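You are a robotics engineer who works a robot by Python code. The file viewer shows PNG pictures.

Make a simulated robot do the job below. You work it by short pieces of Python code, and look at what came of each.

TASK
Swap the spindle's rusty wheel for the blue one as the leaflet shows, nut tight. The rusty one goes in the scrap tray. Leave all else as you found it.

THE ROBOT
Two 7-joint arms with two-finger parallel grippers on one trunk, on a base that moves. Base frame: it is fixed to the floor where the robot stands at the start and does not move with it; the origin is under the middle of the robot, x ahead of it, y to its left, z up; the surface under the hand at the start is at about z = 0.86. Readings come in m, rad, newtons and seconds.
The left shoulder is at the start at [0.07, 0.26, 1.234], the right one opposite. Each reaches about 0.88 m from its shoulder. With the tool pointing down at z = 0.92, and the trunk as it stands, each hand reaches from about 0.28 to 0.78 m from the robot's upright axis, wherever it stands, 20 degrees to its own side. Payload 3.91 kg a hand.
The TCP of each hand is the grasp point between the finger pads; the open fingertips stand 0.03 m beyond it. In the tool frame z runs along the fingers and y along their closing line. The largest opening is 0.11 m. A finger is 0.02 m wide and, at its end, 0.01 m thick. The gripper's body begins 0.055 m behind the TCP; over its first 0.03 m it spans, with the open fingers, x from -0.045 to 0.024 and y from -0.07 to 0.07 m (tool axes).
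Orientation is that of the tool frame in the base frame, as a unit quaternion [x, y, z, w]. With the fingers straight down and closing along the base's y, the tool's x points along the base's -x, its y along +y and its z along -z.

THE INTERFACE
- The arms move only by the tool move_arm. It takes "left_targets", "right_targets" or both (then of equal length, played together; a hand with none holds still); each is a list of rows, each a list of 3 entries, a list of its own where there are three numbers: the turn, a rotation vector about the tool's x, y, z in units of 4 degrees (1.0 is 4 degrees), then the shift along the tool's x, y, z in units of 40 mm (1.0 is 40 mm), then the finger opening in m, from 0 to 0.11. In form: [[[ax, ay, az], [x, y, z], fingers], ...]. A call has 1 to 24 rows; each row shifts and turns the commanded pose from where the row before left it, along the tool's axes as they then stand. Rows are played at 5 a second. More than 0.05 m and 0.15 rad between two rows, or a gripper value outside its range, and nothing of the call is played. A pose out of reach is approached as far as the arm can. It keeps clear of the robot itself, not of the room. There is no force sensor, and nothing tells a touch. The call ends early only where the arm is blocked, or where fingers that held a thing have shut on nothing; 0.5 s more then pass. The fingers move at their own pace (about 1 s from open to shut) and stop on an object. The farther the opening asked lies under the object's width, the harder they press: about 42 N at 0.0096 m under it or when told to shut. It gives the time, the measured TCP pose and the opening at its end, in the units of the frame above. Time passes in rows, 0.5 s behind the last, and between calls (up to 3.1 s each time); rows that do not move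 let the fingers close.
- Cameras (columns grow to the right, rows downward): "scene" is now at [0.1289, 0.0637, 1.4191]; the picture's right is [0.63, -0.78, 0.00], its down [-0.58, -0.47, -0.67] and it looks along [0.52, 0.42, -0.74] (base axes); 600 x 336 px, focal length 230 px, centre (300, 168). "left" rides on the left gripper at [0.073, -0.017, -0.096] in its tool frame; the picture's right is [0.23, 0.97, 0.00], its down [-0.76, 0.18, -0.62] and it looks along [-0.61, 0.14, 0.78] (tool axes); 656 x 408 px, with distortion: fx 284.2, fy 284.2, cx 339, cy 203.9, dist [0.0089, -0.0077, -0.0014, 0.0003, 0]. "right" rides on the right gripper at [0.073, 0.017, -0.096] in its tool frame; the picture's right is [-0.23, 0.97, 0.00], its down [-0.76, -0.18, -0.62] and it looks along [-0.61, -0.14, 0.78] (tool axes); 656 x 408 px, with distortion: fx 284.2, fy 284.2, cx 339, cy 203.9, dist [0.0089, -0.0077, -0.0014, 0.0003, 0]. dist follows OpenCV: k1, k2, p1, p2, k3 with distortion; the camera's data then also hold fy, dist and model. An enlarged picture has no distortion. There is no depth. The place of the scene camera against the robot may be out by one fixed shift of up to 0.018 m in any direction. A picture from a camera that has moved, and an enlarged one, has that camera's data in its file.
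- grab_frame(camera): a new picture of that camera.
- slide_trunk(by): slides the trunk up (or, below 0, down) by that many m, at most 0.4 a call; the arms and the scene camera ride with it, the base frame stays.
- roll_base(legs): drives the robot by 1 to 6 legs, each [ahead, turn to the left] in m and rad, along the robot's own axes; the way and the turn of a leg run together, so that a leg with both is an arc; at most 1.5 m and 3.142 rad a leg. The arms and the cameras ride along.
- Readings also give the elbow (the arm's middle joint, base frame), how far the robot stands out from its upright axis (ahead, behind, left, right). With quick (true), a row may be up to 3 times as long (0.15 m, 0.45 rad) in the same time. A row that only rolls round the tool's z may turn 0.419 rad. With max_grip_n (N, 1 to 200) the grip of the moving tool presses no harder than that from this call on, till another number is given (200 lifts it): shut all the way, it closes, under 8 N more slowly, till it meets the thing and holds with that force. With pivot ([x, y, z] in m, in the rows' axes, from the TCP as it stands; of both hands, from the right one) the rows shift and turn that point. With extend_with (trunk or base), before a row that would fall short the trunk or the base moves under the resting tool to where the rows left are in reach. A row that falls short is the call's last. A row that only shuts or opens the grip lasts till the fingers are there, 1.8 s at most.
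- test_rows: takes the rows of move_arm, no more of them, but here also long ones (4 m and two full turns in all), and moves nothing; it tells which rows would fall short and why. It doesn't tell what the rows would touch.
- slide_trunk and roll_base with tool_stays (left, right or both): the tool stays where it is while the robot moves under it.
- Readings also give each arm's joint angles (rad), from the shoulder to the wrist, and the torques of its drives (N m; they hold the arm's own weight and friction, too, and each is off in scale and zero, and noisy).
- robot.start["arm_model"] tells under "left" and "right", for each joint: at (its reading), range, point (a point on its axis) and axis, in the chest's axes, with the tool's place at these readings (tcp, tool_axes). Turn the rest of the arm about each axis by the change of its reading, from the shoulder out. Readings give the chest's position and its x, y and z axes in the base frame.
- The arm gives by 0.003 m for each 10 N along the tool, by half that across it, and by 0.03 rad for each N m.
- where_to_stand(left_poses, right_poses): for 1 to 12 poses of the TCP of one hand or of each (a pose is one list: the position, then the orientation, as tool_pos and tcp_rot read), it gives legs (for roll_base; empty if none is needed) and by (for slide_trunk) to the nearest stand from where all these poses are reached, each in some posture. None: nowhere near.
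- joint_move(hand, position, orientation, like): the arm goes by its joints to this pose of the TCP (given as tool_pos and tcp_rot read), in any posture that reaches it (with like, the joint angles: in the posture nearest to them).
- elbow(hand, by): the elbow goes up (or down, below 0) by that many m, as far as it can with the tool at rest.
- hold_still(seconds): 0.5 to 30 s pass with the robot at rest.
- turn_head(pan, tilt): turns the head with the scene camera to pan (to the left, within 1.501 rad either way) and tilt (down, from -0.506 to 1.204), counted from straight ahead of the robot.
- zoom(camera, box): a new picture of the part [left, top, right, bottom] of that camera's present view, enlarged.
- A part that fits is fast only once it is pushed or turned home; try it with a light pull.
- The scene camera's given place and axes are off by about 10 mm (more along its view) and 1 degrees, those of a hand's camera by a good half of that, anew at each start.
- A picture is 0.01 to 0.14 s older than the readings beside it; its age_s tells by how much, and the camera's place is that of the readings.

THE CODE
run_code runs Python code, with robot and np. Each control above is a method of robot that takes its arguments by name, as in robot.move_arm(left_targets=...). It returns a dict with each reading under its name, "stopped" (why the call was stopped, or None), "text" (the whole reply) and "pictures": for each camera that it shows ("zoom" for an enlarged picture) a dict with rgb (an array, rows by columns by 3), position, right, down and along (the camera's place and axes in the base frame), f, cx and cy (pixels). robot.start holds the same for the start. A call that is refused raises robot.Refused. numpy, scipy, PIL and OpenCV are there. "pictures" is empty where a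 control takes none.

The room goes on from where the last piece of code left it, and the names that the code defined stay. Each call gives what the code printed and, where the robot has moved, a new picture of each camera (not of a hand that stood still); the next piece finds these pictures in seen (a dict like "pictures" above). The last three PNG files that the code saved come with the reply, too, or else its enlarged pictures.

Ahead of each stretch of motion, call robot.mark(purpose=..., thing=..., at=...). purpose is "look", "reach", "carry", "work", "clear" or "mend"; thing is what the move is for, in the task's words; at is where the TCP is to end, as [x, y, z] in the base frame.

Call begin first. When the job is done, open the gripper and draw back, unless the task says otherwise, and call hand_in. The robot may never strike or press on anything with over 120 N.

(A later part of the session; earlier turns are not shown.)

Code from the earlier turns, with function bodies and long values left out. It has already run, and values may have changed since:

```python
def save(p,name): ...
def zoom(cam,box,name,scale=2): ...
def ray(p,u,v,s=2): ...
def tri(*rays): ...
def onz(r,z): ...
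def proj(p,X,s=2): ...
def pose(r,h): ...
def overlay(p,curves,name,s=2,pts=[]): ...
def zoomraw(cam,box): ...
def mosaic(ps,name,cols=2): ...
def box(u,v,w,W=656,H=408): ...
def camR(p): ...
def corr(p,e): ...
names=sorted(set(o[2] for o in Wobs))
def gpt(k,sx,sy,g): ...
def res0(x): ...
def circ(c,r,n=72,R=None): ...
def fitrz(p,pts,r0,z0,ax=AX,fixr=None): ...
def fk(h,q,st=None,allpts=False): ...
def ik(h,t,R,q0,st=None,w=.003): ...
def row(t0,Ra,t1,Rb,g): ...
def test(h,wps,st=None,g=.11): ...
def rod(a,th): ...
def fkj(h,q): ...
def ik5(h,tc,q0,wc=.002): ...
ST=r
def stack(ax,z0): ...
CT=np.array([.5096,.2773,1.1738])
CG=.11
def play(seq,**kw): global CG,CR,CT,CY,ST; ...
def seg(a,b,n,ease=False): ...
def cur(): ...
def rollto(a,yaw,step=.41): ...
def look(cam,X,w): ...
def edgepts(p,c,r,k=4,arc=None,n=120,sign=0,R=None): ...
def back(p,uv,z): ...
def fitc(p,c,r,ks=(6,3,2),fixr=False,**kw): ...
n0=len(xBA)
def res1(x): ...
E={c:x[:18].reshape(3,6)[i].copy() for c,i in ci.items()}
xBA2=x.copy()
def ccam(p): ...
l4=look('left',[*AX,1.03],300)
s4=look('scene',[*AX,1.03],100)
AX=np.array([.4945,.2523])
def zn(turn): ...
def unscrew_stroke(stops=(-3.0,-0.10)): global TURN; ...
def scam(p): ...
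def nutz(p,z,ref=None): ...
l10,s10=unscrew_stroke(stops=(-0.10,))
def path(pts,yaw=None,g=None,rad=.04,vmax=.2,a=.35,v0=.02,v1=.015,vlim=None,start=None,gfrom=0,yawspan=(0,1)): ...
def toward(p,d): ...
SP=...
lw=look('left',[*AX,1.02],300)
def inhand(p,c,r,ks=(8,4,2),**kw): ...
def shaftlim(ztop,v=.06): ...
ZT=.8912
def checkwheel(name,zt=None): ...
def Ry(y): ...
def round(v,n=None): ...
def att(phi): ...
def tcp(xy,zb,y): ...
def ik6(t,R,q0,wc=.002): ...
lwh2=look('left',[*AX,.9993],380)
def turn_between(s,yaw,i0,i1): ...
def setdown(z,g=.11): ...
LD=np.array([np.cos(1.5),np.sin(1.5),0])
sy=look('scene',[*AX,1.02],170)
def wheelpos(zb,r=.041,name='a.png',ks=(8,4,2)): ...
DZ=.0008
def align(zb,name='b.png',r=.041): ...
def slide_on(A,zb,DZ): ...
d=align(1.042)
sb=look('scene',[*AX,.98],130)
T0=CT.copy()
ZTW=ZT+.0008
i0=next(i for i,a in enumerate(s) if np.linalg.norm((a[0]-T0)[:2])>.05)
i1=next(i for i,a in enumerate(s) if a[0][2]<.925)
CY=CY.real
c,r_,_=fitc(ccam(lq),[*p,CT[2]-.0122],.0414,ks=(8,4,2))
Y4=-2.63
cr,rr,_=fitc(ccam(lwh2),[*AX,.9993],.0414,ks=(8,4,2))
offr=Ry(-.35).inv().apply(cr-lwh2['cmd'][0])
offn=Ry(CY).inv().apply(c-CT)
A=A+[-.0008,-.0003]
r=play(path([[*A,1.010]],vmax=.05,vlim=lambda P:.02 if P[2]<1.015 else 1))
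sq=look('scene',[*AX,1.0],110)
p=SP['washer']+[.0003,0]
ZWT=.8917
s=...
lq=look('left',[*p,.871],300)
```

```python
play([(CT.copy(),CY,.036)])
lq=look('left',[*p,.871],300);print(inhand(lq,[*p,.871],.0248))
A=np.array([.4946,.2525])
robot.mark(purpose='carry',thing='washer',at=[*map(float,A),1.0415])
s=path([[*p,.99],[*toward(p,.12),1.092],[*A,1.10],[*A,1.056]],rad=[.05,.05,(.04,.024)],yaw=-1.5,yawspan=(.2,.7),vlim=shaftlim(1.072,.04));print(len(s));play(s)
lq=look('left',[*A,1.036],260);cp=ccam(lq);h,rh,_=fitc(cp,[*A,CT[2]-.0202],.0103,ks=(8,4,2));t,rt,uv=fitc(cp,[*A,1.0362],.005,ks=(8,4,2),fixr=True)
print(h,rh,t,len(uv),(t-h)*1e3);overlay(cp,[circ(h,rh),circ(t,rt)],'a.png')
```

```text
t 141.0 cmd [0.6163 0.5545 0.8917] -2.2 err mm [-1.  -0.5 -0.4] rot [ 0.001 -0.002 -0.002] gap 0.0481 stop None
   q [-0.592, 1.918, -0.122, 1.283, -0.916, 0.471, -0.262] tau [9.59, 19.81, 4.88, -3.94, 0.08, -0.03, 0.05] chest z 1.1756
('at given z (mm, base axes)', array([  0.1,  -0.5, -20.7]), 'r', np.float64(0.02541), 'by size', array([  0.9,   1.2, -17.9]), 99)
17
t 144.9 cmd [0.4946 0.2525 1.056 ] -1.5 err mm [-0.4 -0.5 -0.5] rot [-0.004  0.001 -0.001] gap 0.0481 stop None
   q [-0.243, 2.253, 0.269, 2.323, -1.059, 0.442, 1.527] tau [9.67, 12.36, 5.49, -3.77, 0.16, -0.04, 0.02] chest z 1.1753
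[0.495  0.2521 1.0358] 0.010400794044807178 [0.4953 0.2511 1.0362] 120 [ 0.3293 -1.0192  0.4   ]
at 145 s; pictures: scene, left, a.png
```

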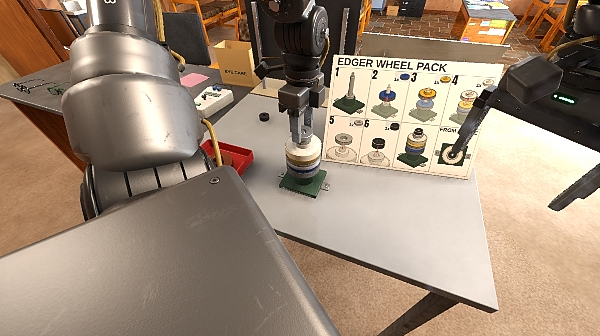

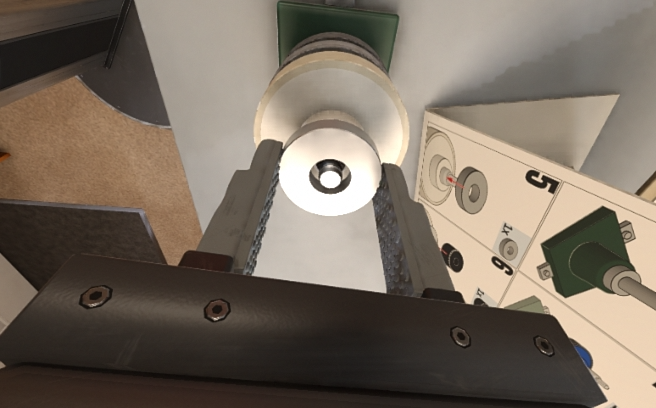

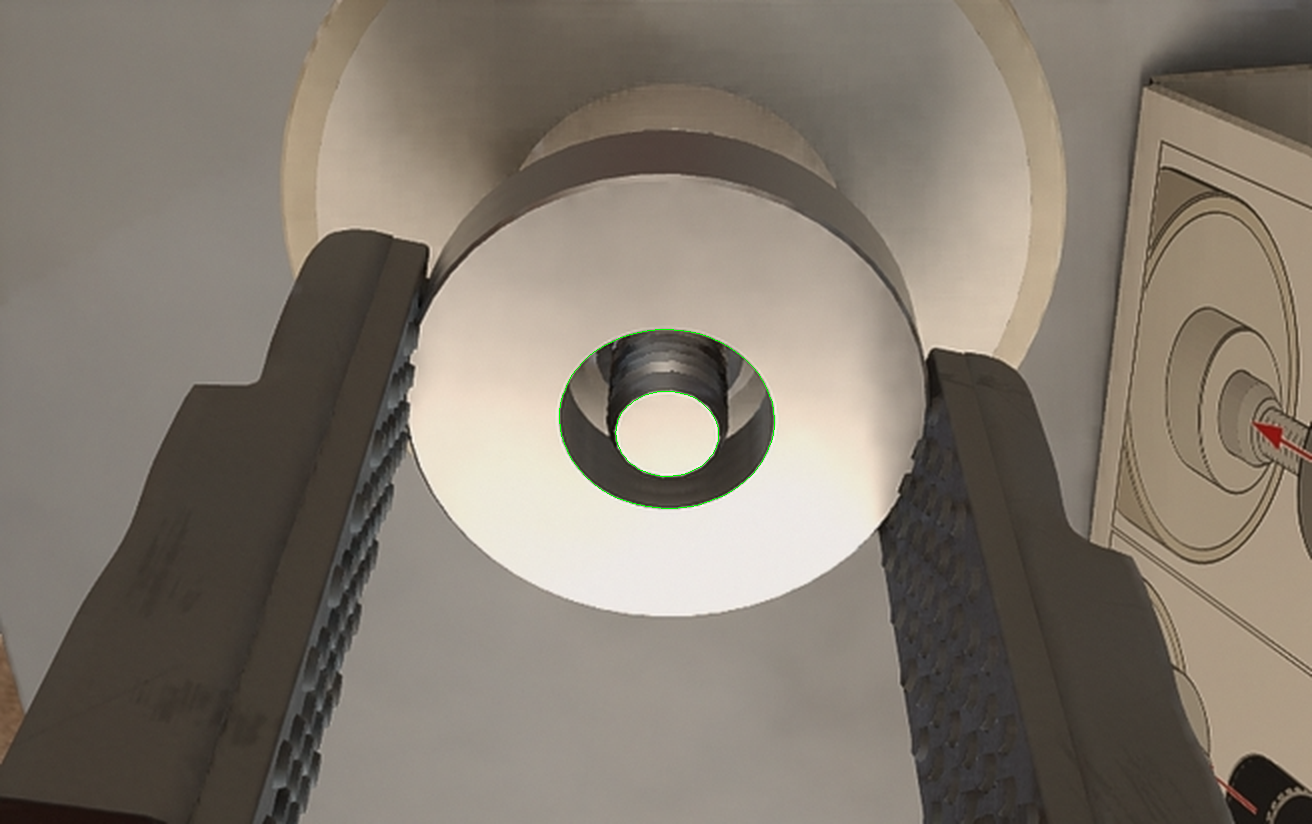

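```python
A=A+[.0003,-.0011]
r=play(path([[*A,1.051],[*A,1.0402]],rad=.002,vmax=.025))
assert r['left_tool_pos'][2]-CT[2]<.0035
robot.mark(purpose='clear',thing='washer',at=[*map(float,CT)])
play([(CT.copy(),CY,.064)])
lq=look('left',[*A,1.025],260);cp=ccam(lq);print('washer',fitc(cp,[*A,1.0213],.0248,ks=(8,4,2))[:2],'tip',fitc(cp,[*A,1.0362],.005,ks=(8,4,2))[:2],'ring',fitc(cp,[*A,.9993],.041,ks=(8,4,2),sign=-1)[:2])
print('before',fitc(ccam(lw),[*AX,1.0213],.0248,ks=(8,4,2))[:2],fitc(ccam(lw),[.4957,.2518,1.0362],.005,ks=(5,3,2))[:2])
sq=look('scene',[*AX,1.02],100);overlay(corr(sq,E['scene']),[circ([*AX,1.0213],.025)],'a.png');overlay(cp,[],'c.png')
p=SP['nut']+[.0005,0];ZNT=.893
robot.mark(purpose='reach',thing='nut',at=[*map(float,p),ZNT])
s=path([[*A,1.095],[*toward(p,.13),1.085],[*p,.98],[*p,ZNT]],rad=[(.025,.04),.05,.05],yaw=-.35,yawspan=(.2,.8));print(len(s));play(s)
lq=look('left',[*p,.879],300);print(inhand(lq,[*p,.879],.0188));print(inhand(lq,[*p,.879],.0062));overlay(ccam(lq),[circ([*p,.879],.0188)],'b.png')
for L in (l4,l10):
    t=L['cmd'][0];print(inhand(L,t-[0,0,.0132 if L is l4 else .0142],.0188),inhand(L,t-[0,0,.0132 if L is l4 else .0142],.0062))
```

```text
t 146.4 cmd [0.4949 0.2514 1.0402] -1.5 err mm [-0.5  0.4 -0.2] rot [-0.004  0.001 -0.001] gap 0.0481 stop None
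   q [-0.284, 2.241, 0.267, 2.332, -1.04, 0.393, 1.538] tau [9.27, 12.29, 5.19, -3.34, -0.09, -0.02, 0.06] chest z 1.1754
t 147.2 cmd [0.4949 0.2514 1.0402] -1.5 err mm [ 0.8 -0.4 -1.2] rot [-0.004  0.001 -0.001] gap 0.064 stop None
   q [-0.284, 2.241, 0.267, 2.334, -1.04, 0.391, 1.539] tau [10.08, 12.8, 5.65, -3.22, 0.01, 0.08, 0.09] chest z 1.1753
washer (array([0.4954, 0.2513, 1.0213]), np.float64(0.02487209440128653)) tip (array([0.4955, 0.251 , 1.0362]), np.float64(0.0050265229949309894)) ring (array([0.4957, 0.2515, 0.9993]), np.float64(0.04138549804630381))
before (array([0.4959, 0.2519, 1.0213]), np.float64(0.0250500823717954)) (array([0.4959, 0.2519, 1.0362]), np.float64(0.004986681533732239))
17
t 151.1 cmd [0.68   0.5506 0.893 ] -0.35 err mm [-2.   0.5 -2.2] rot [ 0.002 -0.002  0.002] gap 0.064 stop None
   q [-1.042, 2.042, 0.173, 0.949, -0.873, 0.688, 1.569] tau [13.59, 11.08, 3.35, -5.04, 0.16, -0.02, 0.08] chest z 1.1754
('at given z (mm, base axes)', array([  2.2,  -0.7, -14. ]), 'r', np.float64(0.01932), 'by size', array([  0.1,  -0.3, -11.1]), 97)
('at given z (mm, base axes)', array([  2.6,  -0.7, -14. ]), 'r', np.float64(0.00646), 'by size', array([-0.6, -0.1, -9.6]), 120)
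('at given z (mm, base axes)', array([  1.2,   0.8, -13.2]), 'r', np.float64(0.01912), 'by size', array([  0.1,  -0. , -11.4]), 85) ('at given z (mm, base axes)', array([ -0.3,  -0.2, -13.2]), 'r', np.float64(0.00453), 'by size', array([ 23.2,  16.3, -53.5]), 65)
('at given z (mm, base axes)', array([  0.8,   0.3, -14.2]), 'r', np.float64(0.01925), 'by size', array([ -1. ,   0.1, -11.7]), 86) ('at given z (mm, base axes)', array([  1.1,   0.3, -14.2]), 'r', np.float64(0.00645), 'by size', array([-2. ,  0. , -9.9]), 120)
at 151 s; pictures: scene, left, a.png, c.png, b.png
```

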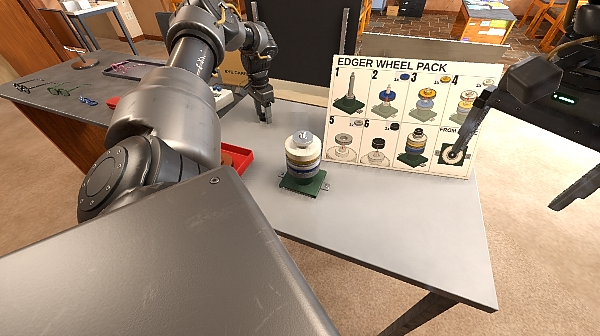

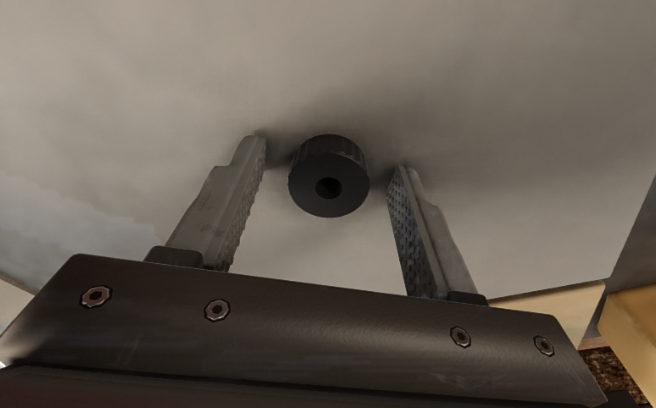

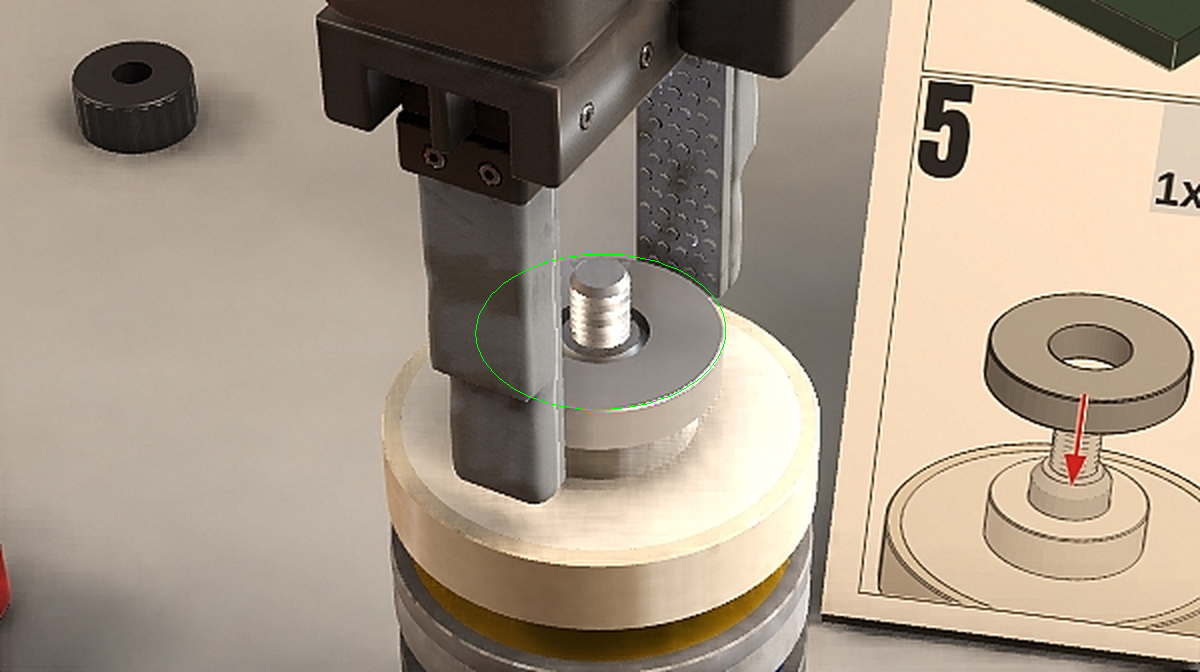

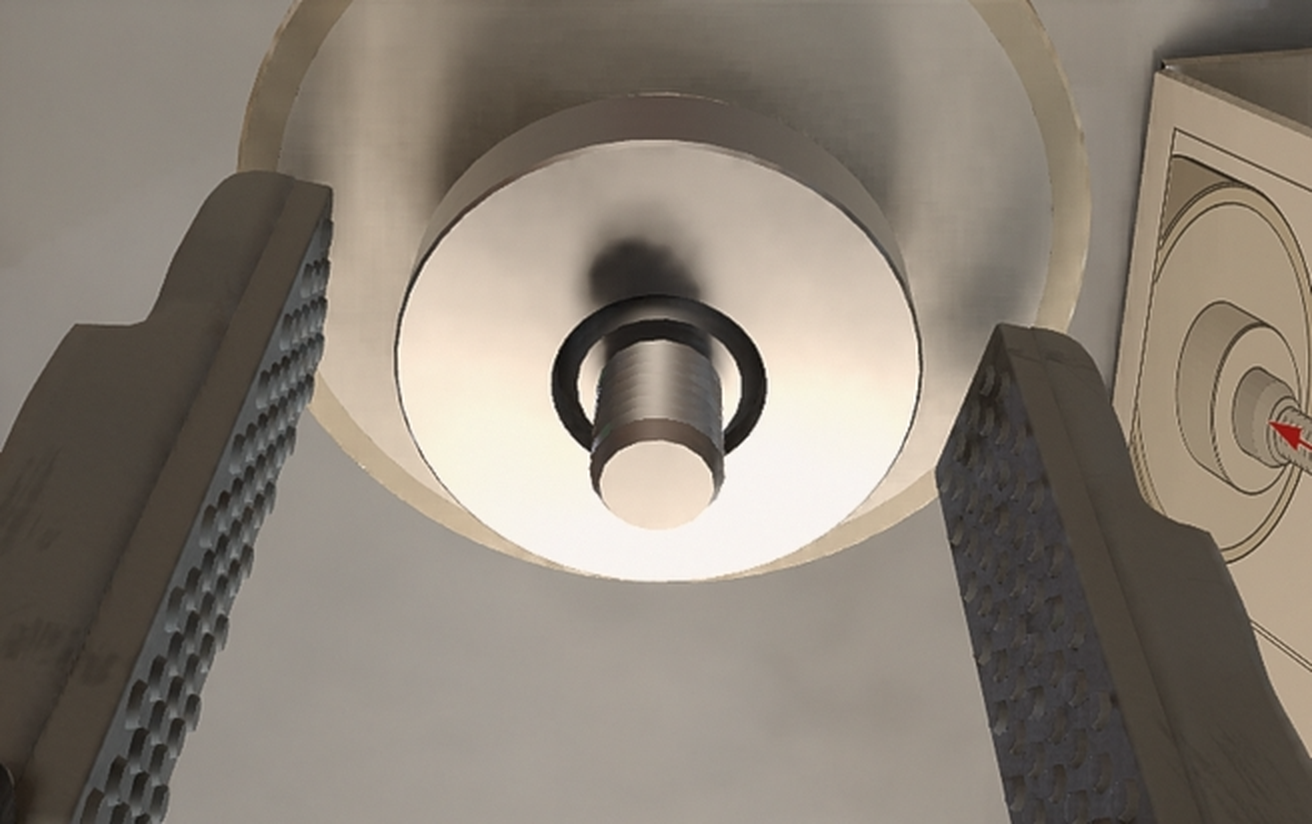

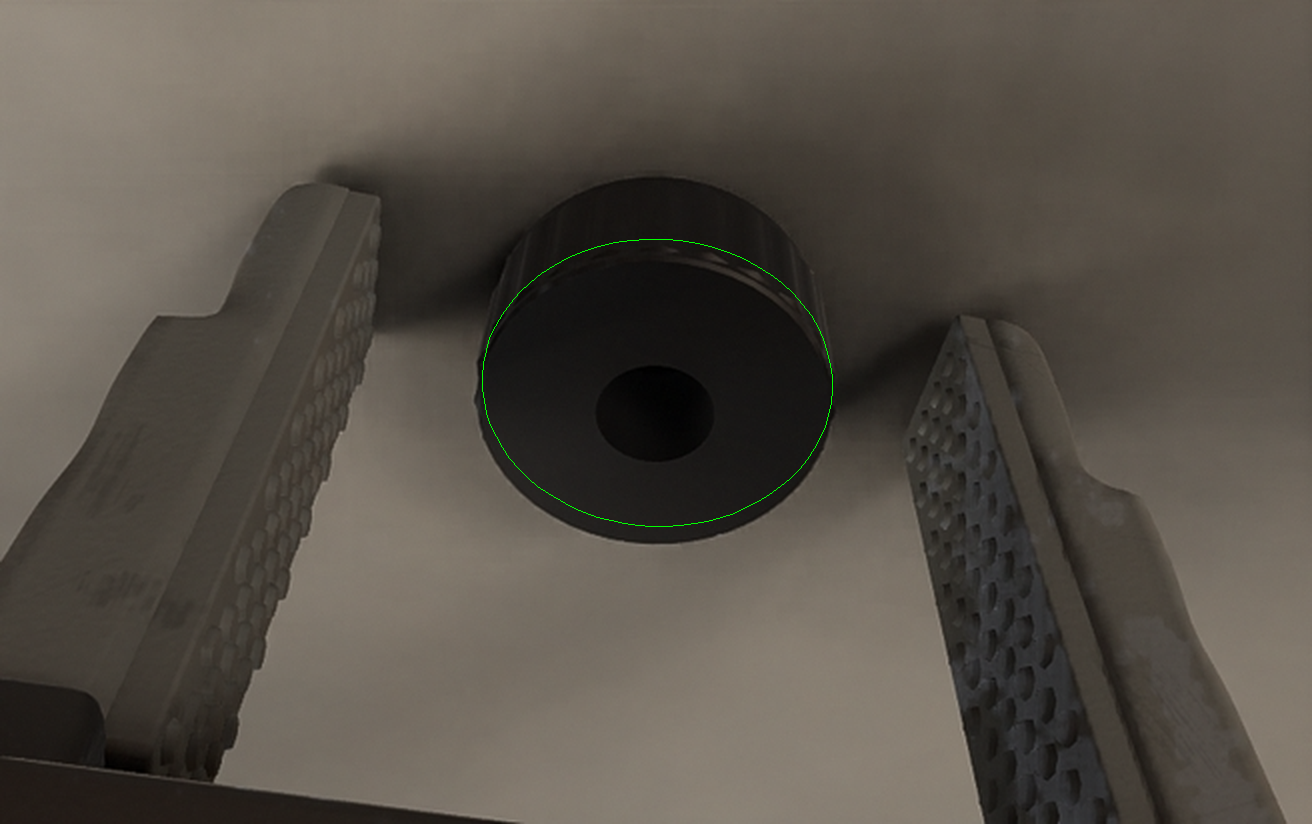

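```python
p=p+[.0011,-.0004]
play([(np.r_[p,ZNT],CY,.024),(np.r_[p,ZNT],CY,.024),(np.r_[p,ZNT],CY,.024)])
lq=look('left',[*p,.879],300);print(inhand(lq,CT-[0,0,.0132],.0064))
assert .034<ST['left_finger_gap']<.039
AXN=np.array([.4951,.2522])
robot.mark(purpose='carry',thing='nut',at=[*map(float,AXN),1.060])
s=path([[*p,.99],[*toward(p,.12),1.095],[*AXN,1.102],[*AXN,1.0715]],rad=[.05,.05,(.04,.026)],yaw=-.12,yawspan=(.2,.7));print(len(s));play(s)
def nutalign():
    lq=look('left',[*AXN,1.025],300);cp=ccam(lq);h=fitc(cp,CT-[0,0,.0132],.0064,ks=(8,4,2));n=fitc(cp,CT-[0,0,.0132],.019,ks=(8,4,2));w=fitc(cp,[*AXN,.9993],.0412,ks=(6,3,2),sign=-1)
    print('hole',h[:2],'nut',n[:2],'ring',w[:2],len(w[2]));overlay(cp,[circ(*h[:2]),circ(*w[:2])],'a.png')
    sq=look('scene',[*AX,1.04],100);cs=corr(sq,E['scene']);hs=fitc(cs,[*AX,CT[2]-.0132],.0064,ks=(8,4,2));ws=fitc(cs,[*AX,1.0213],.0248,arc=(0,1));print('scene hole',hs[:2],'washer',ws[:2]);overlay(cs,[circ(*hs[:2])],'b.png')
    return lq,sq
lq,sq=nutalign()
cp=ccam(l10);print('ref',fitc(cp,l10['cmd'][0]-[0,0,.0142],.0064,ks=(8,4,2))[:2],fitc(cp,[*AXN,.9993],.0412,ks=(6,3,2),sign=-1)[:2]);cs=corr(s10,E['scene']);print(fitc(cs,[*AX,l10['cmd'][0][2]-.0142],.0064,ks=(8,4,2))[:2],fitc(cs,[*AX,1.0213],.0248,arc=(0,1))[:2])
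```

```text
t 151.9 cmd [0.6811 0.5502 0.893 ] -0.35 err mm [-1.  -0.2 -0.2] rot [-0.    -0.002  0.002] gap 0.0367 stop None
   q [-1.045, 2.046, 0.175, 0.946, -0.871, 0.693, 1.571] tau [13.89, 11.77, 3.3, -5.14, 0.03, -0.02, 0.06] chest z 1.1754
('at given z (mm, base axes)', array([  1.3,  -0.2, -13.2]), 'r', np.float64(0.00642), 'by size', array([  1.1,  -0.1, -12.9]), 120)
16
t 155.6 cmd [0.4951 0.2522 1.0715] -0.12 err mm [-1.8 -1.6 -0.1] rot [ 0.     0.002 -0.   ] gap 0.0367 stop None
   q [-0.215, 2.267, 0.288, 2.311, -1.08, 0.492, 2.902] tau [9.82, 11.78, 5.42, -3.89, 0.07, 0.03, 0.04] chest z 1.1739
hole (array([0.4965, 0.2523, 1.0583]), np.float64(0.0064180956890683896)) nut (array([0.4962, 0.2524, 1.0583]), np.float64(0.019122704488588802)) ring (array([0.4934, 0.2522, 0.9993]), np.float64(0.041088784778233446)) 16
scene hole (array([0.4925, 0.2504, 1.0583]), np.float64(0.006250072057929355)) washer (array([0.4942, 0.2527, 1.0213]), np.float64(0.024783783244942167))
ref (array([0.4956, 0.2526, 1.0495]), np.float64(0.0064521582238342805)) (array([0.4953, 0.2524, 0.9993]), np.float64(0.041279910599913566))
(array([0.4945, 0.2524, 1.0495]), np.float64(0.006255666718117496)) (array([0.4944, 0.2522, 1.0213]), np.float64(0.024731018352377482))
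at 156 s; pictures: scene, left, a.png, b.png
```

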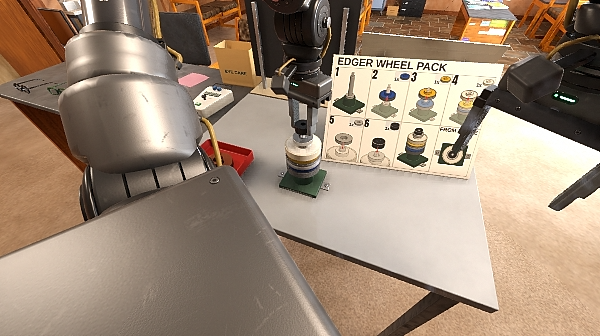

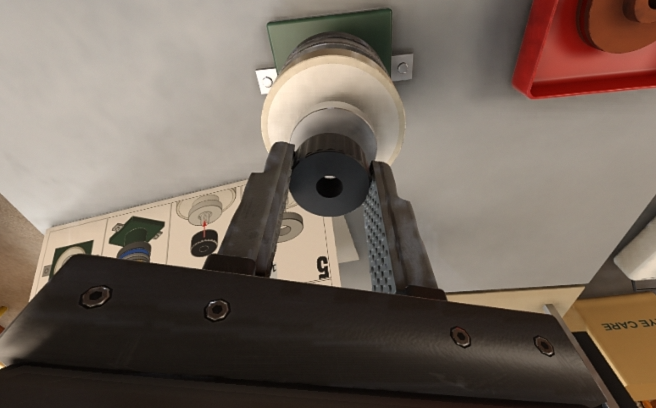

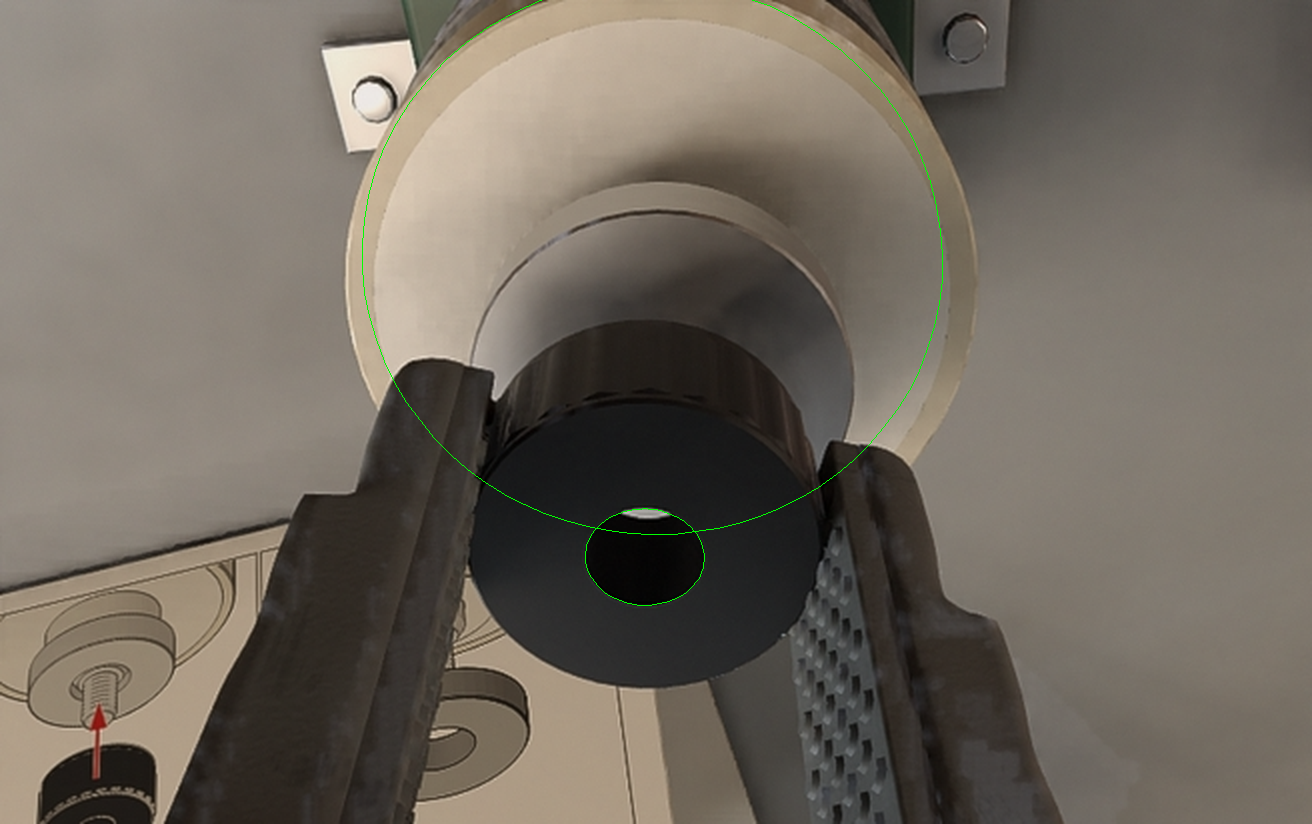

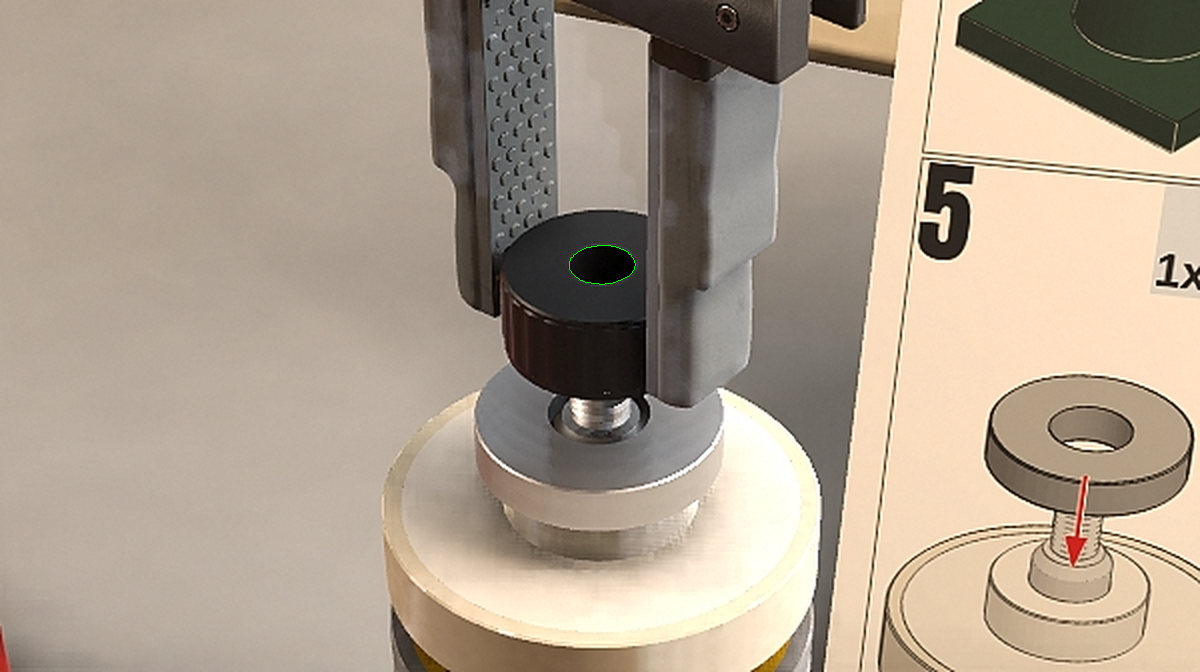

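```python
cp=ccam(lq);w=fitc(cp,[.4968,.2535,.9993],.0412,ks=(5,3,2),sign=-1,arc=(-.5,1));print(w[:2],len(w[2]))
wa=fitc(cp,[.4968,.2535,1.0213],.0248,ks=(5,3,2),arc=(-.1,1),fixr=True);print(wa[:2],len(wa[2]))
overlay(cp,[circ(*w[:2]),circ(*wa[:2])],'a.png')
cs=corr(sq,E['scene']);hs=fitc(cs,[*AX,CT[2]-.0132],.0064,ks=(8,4,2))[0];h=fitc(cp,CT-[0,0,.0132],.0064,ks=(8,4,2))[0]
ws=fitc(cs,[*AX,.9993],.041,sign=-1)[0];print('scene ring',ws)
def unit(v): return v/np.linalg.norm(v)
# both rays to the nut's hole, each relative to the stack as that camera sees it
print('now',tri((cp['position']-w[0]*[1,1,0],unit(h-cp['position'])),(cs['position']-ws*[1,1,0],unit(hs-cs['position']))))
cp0=ccam(l10);cs0=corr(s10,E['scene']);w0=fitc(cp0,[*AXN,.9993],.0412,ks=(6,3,2),sign=-1)[0];ws0=fitc(cs0,[*AX,.9993],.041,sign=-1)[0]
print('ref',tri((cp0['position']-w0*[1,1,0],unit(np.array([.4956,.2526,1.0495])-cp0['position'])),(cs0['position']-ws0*[1,1,0],unit(np.array([.4945,.2524,1.0495])-cs0['position']))))
```

```text
(array([0.4978, 0.254 , 0.9993]), np.float64(0.0414258755759025)) 74
(array([0.497 , 0.2537, 1.0213]), 0.0248) 42
scene ring [0.494  0.2525 0.9993]
now (array([-0.0009, -0.0016,  1.0577]), [0.0001, 0.0001])
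ref (array([0.0002, 0.0001, 1.0497]), [0.0001, 0.0001])
at 156 s; pictures: a.png
```

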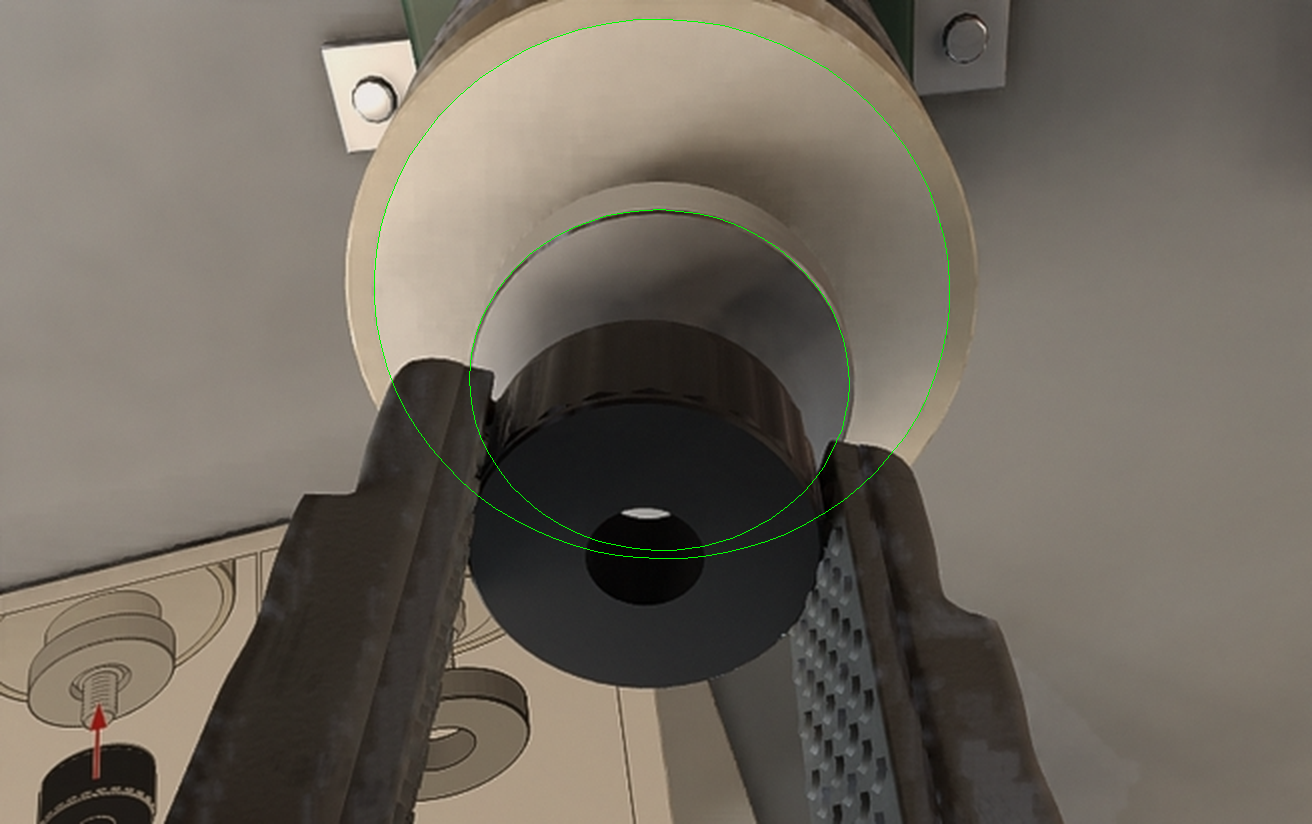

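```python
def ringfit(cp):
    best=None
    for dx in(-.001,.001,.003):
        for dy in(-.0015,0,.0015):
            try: w=fitc(cp,[AXN[0]+dx,AXN[1]+dy,.9993],.0412,ks=(4,3,2),sign=-1,arc=(-.5,1),n=60)
            except Exception: continue
            if .0405<w[1]<.042 and(best is None or len(w[2])>len(best[2])): best=w
    return best
def nutpos(dz=.0135,z=None):
    lq=look('left',[*AXN,1.025],300);cp=ccam(lq);h=fitc(cp,CT-[0,0,dz]+Ry(CY).apply([-.001,0,0]),.0064,ks=(8,4,2));w=ringfit(cp)
    sq=look('scene',[*AX,1.04],100);cs=corr(sq,E['scene']);hs=fitc(cs,[*AX,z or CT[2]-dz],.0063,ks=(6,4,2));ws=fitc(cs,[*AX,.9993],.041,sign=-1)
    X=tri((cp['position']-w[0]*[1,1,0],unit(h[0]-cp['position'])),(cs['position']-ws[0]*[1,1,0],unit(hs[0]-cs['position'])))
    o=cs['position']-ws[0]*[1,1,0];d=unit(hs[0]-cs['position']);k=-(o[:2]@d[:2])/(d[:2]@d[:2])
    print('nut vs axis',X,'z if on axis',round((o+k*d)[2],5),'ring',w[0],'r',round(h[1],4),round(hs[1],4));overlay(cp,[circ(*h[:2]),circ(*w[:2])],'a.png');overlay(cs,[circ(*hs[:2])],'b.png');return X[0],(o+k*d)[2],lq,sq
A=AXN+[.001,.0014]
play([(np.r_[A,1.0705],CY,CG),(np.r_[A,1.0698],CY,CG)])
X,_,lq,sq=nutpos()
```

```text
t 156.2 cmd [0.4961 0.2536 1.0698] -0.12 err mm [-0.4 -1.4 -0.8] rot [ 0.     0.002 -0.002] gap 0.0367 stop None
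   q [-0.218, 2.264, 0.284, 2.304, -1.08, 0.487, 2.892] tau [9.06, 11.8, 5.26, -3.99, 0.13, -0.04, 0.03] chest z 1.1739
nut vs axis (array([ 0.0011, -0.0003,  1.0564]), [0.0001, 0.0001]) z if on axis 1.05696 ring [0.4966 0.2541 0.9993] r 0.0064 0.0063
at 156 s; pictures: scene, a.png, b.png
```

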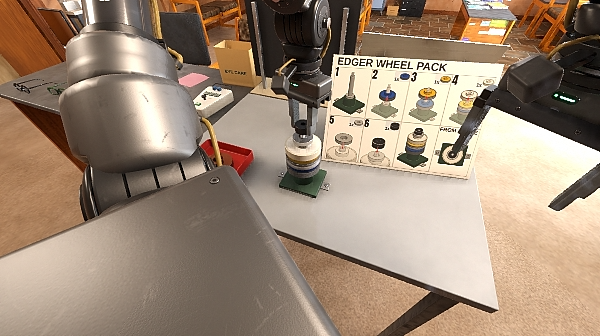

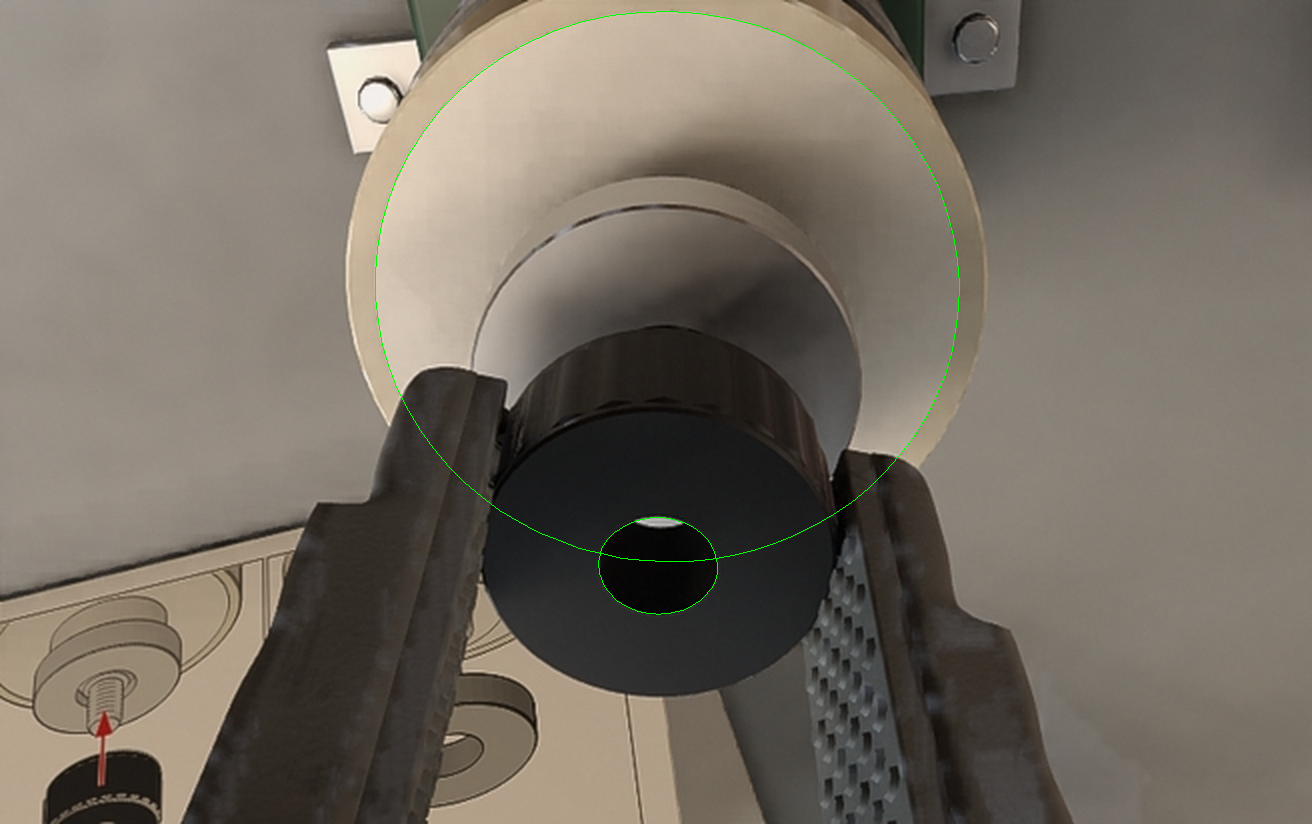

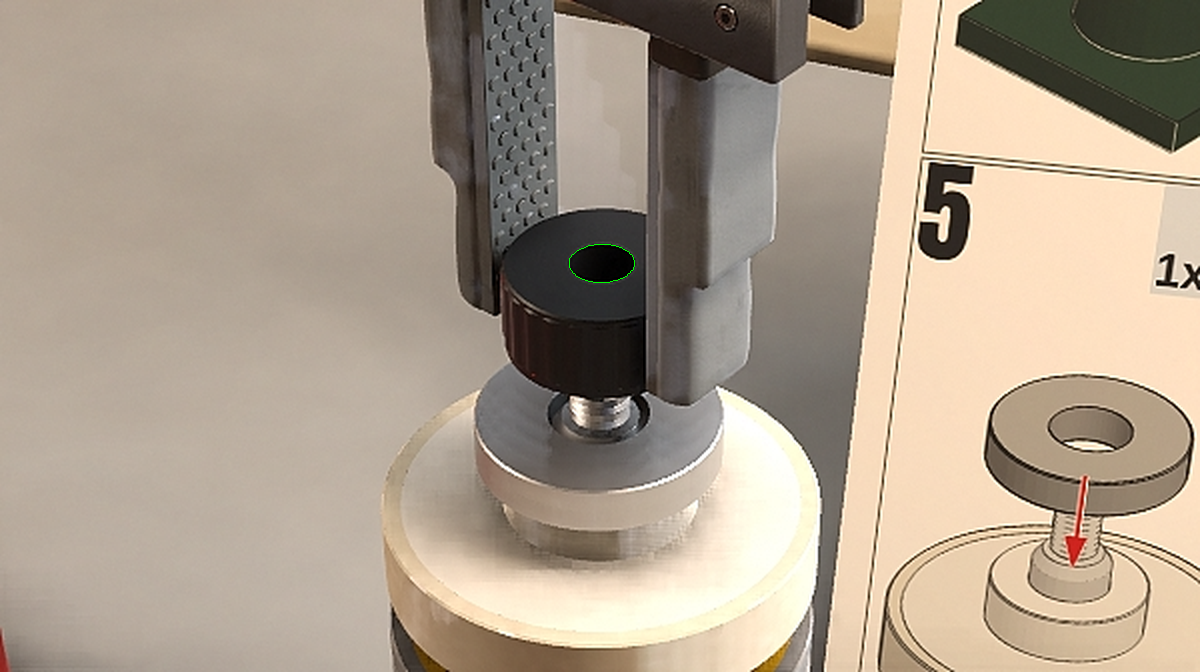

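```python
A=A+[-.0007,.0002]
r=play([(np.r_[A,z],CY,CG) for z in(1.0688,1.067,1.0652,1.0635)])
X,_,lq,sq=nutpos()
if X[2]<1.051 and r['left_joint torques'][1]>10.5:
    r=play([(np.r_[A,z],CY,CG) for z in(1.0615,1.0595,1.058)])
    X,_,lq,sq=nutpos(z=1.046)
```

```text
t 157.3 cmd [0.4954 0.2538 1.0635] -0.12 err mm [ 0.4 -2.2  1.5] rot [-0.002  0.002 -0.002] gap 0.0367 stop None
   q [-0.225, 2.255, 0.279, 2.307, -1.079, 0.475, 2.89] tau [7.88, 11.57, 4.87, -3.33, -0.17, -0.31, 0.09] chest z 1.1737
nut vs axis (array([0.0001, 0.0003, 1.0524]), [0.0002, 0.0002]) z if on axis 1.05269 ring [0.4953 0.2535 0.9993] r 0.0064 0.0063
at 157 s; pictures: scene, left, a.png, b.png
```

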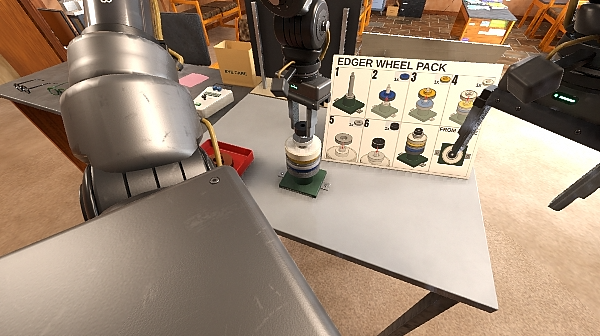

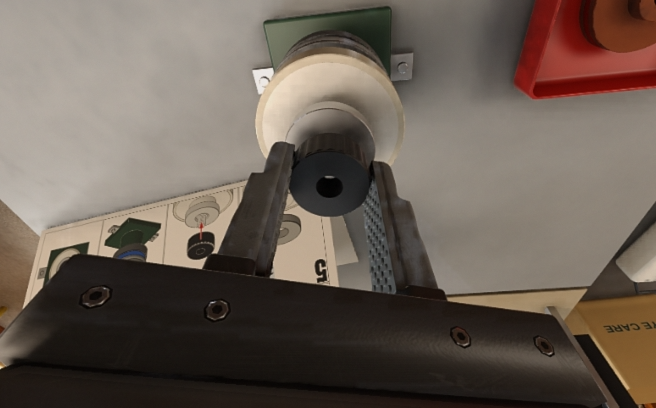

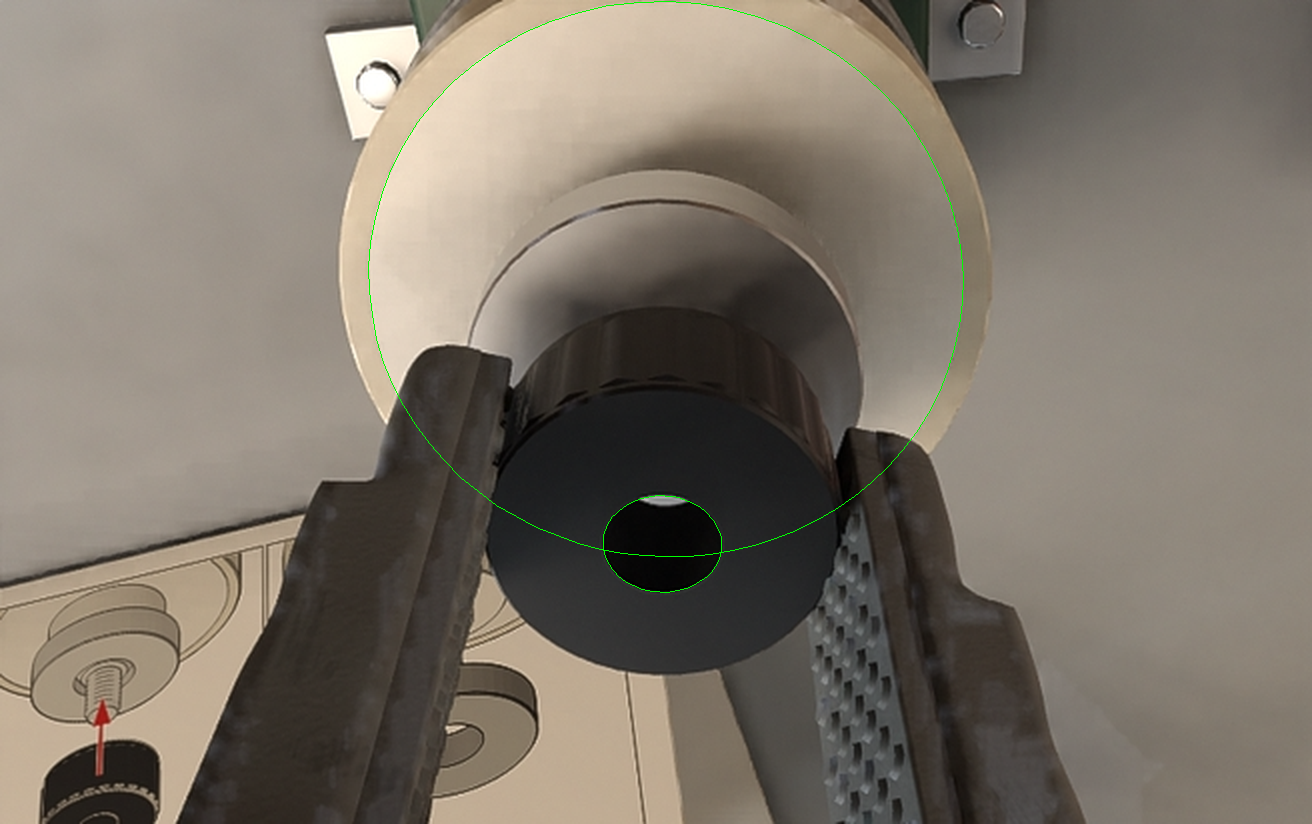

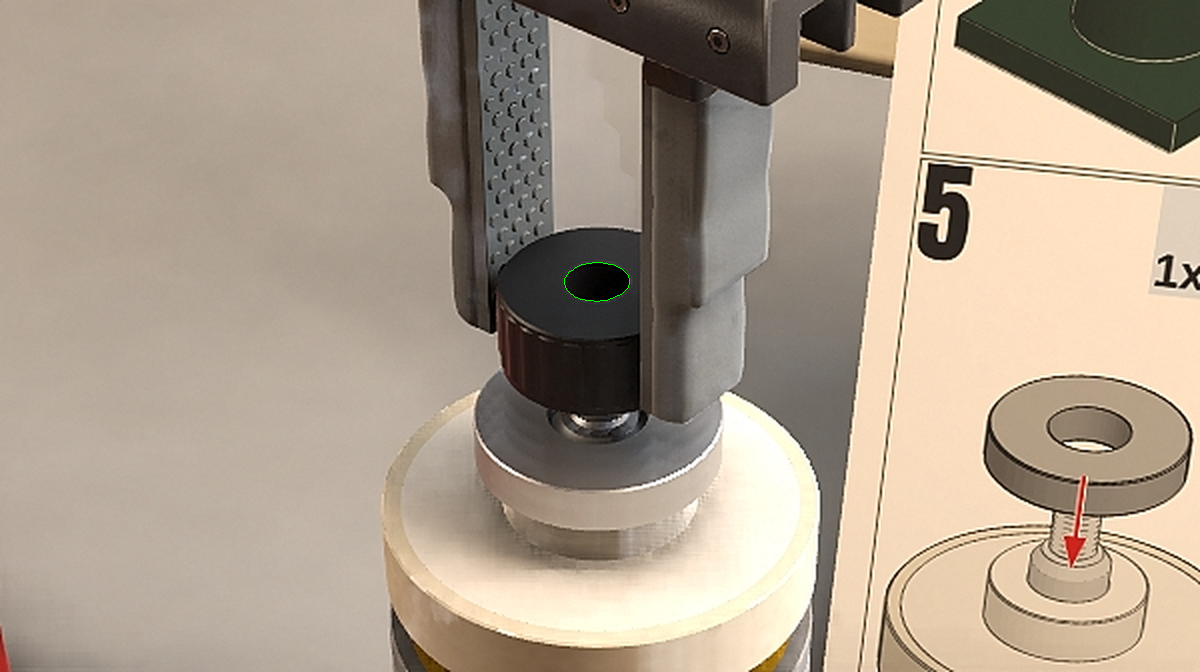

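```python
robot.mark(purpose='work',thing='nut',at=[*map(float,A),1.0525])
A=np.array([.4953,.2533])
s=seg(cur(),(np.r_[A,1.0632],CY-.56,CG),4);s+=rollto(s[-1],-2.63,.3)
r=play(s);TIN=2.51
X,zax,lq,sq=nutpos(z=1.051)
```

```text
t 160.2 cmd [0.4953 0.2533 1.0632] -2.63 err mm [-0.1 -0.9  0.5] rot [-0.002  0.001  0.004] gap 0.0367 stop None
   q [-0.232, 2.251, 0.284, 2.313, -1.08, 0.463, 0.391] tau [9.08, 12.78, 5.5, -4.32, -0.09, -0.1, 0.11] chest z 1.1754
nut vs axis (array([0.0002, 0.    , 1.0508]), [0.0, 0.0]) z if on axis 1.05091 ring [0.4945 0.2527 0.9993] r 0.0064 0.0063
at 160 s; pictures: scene, left, a.png, b.png
```

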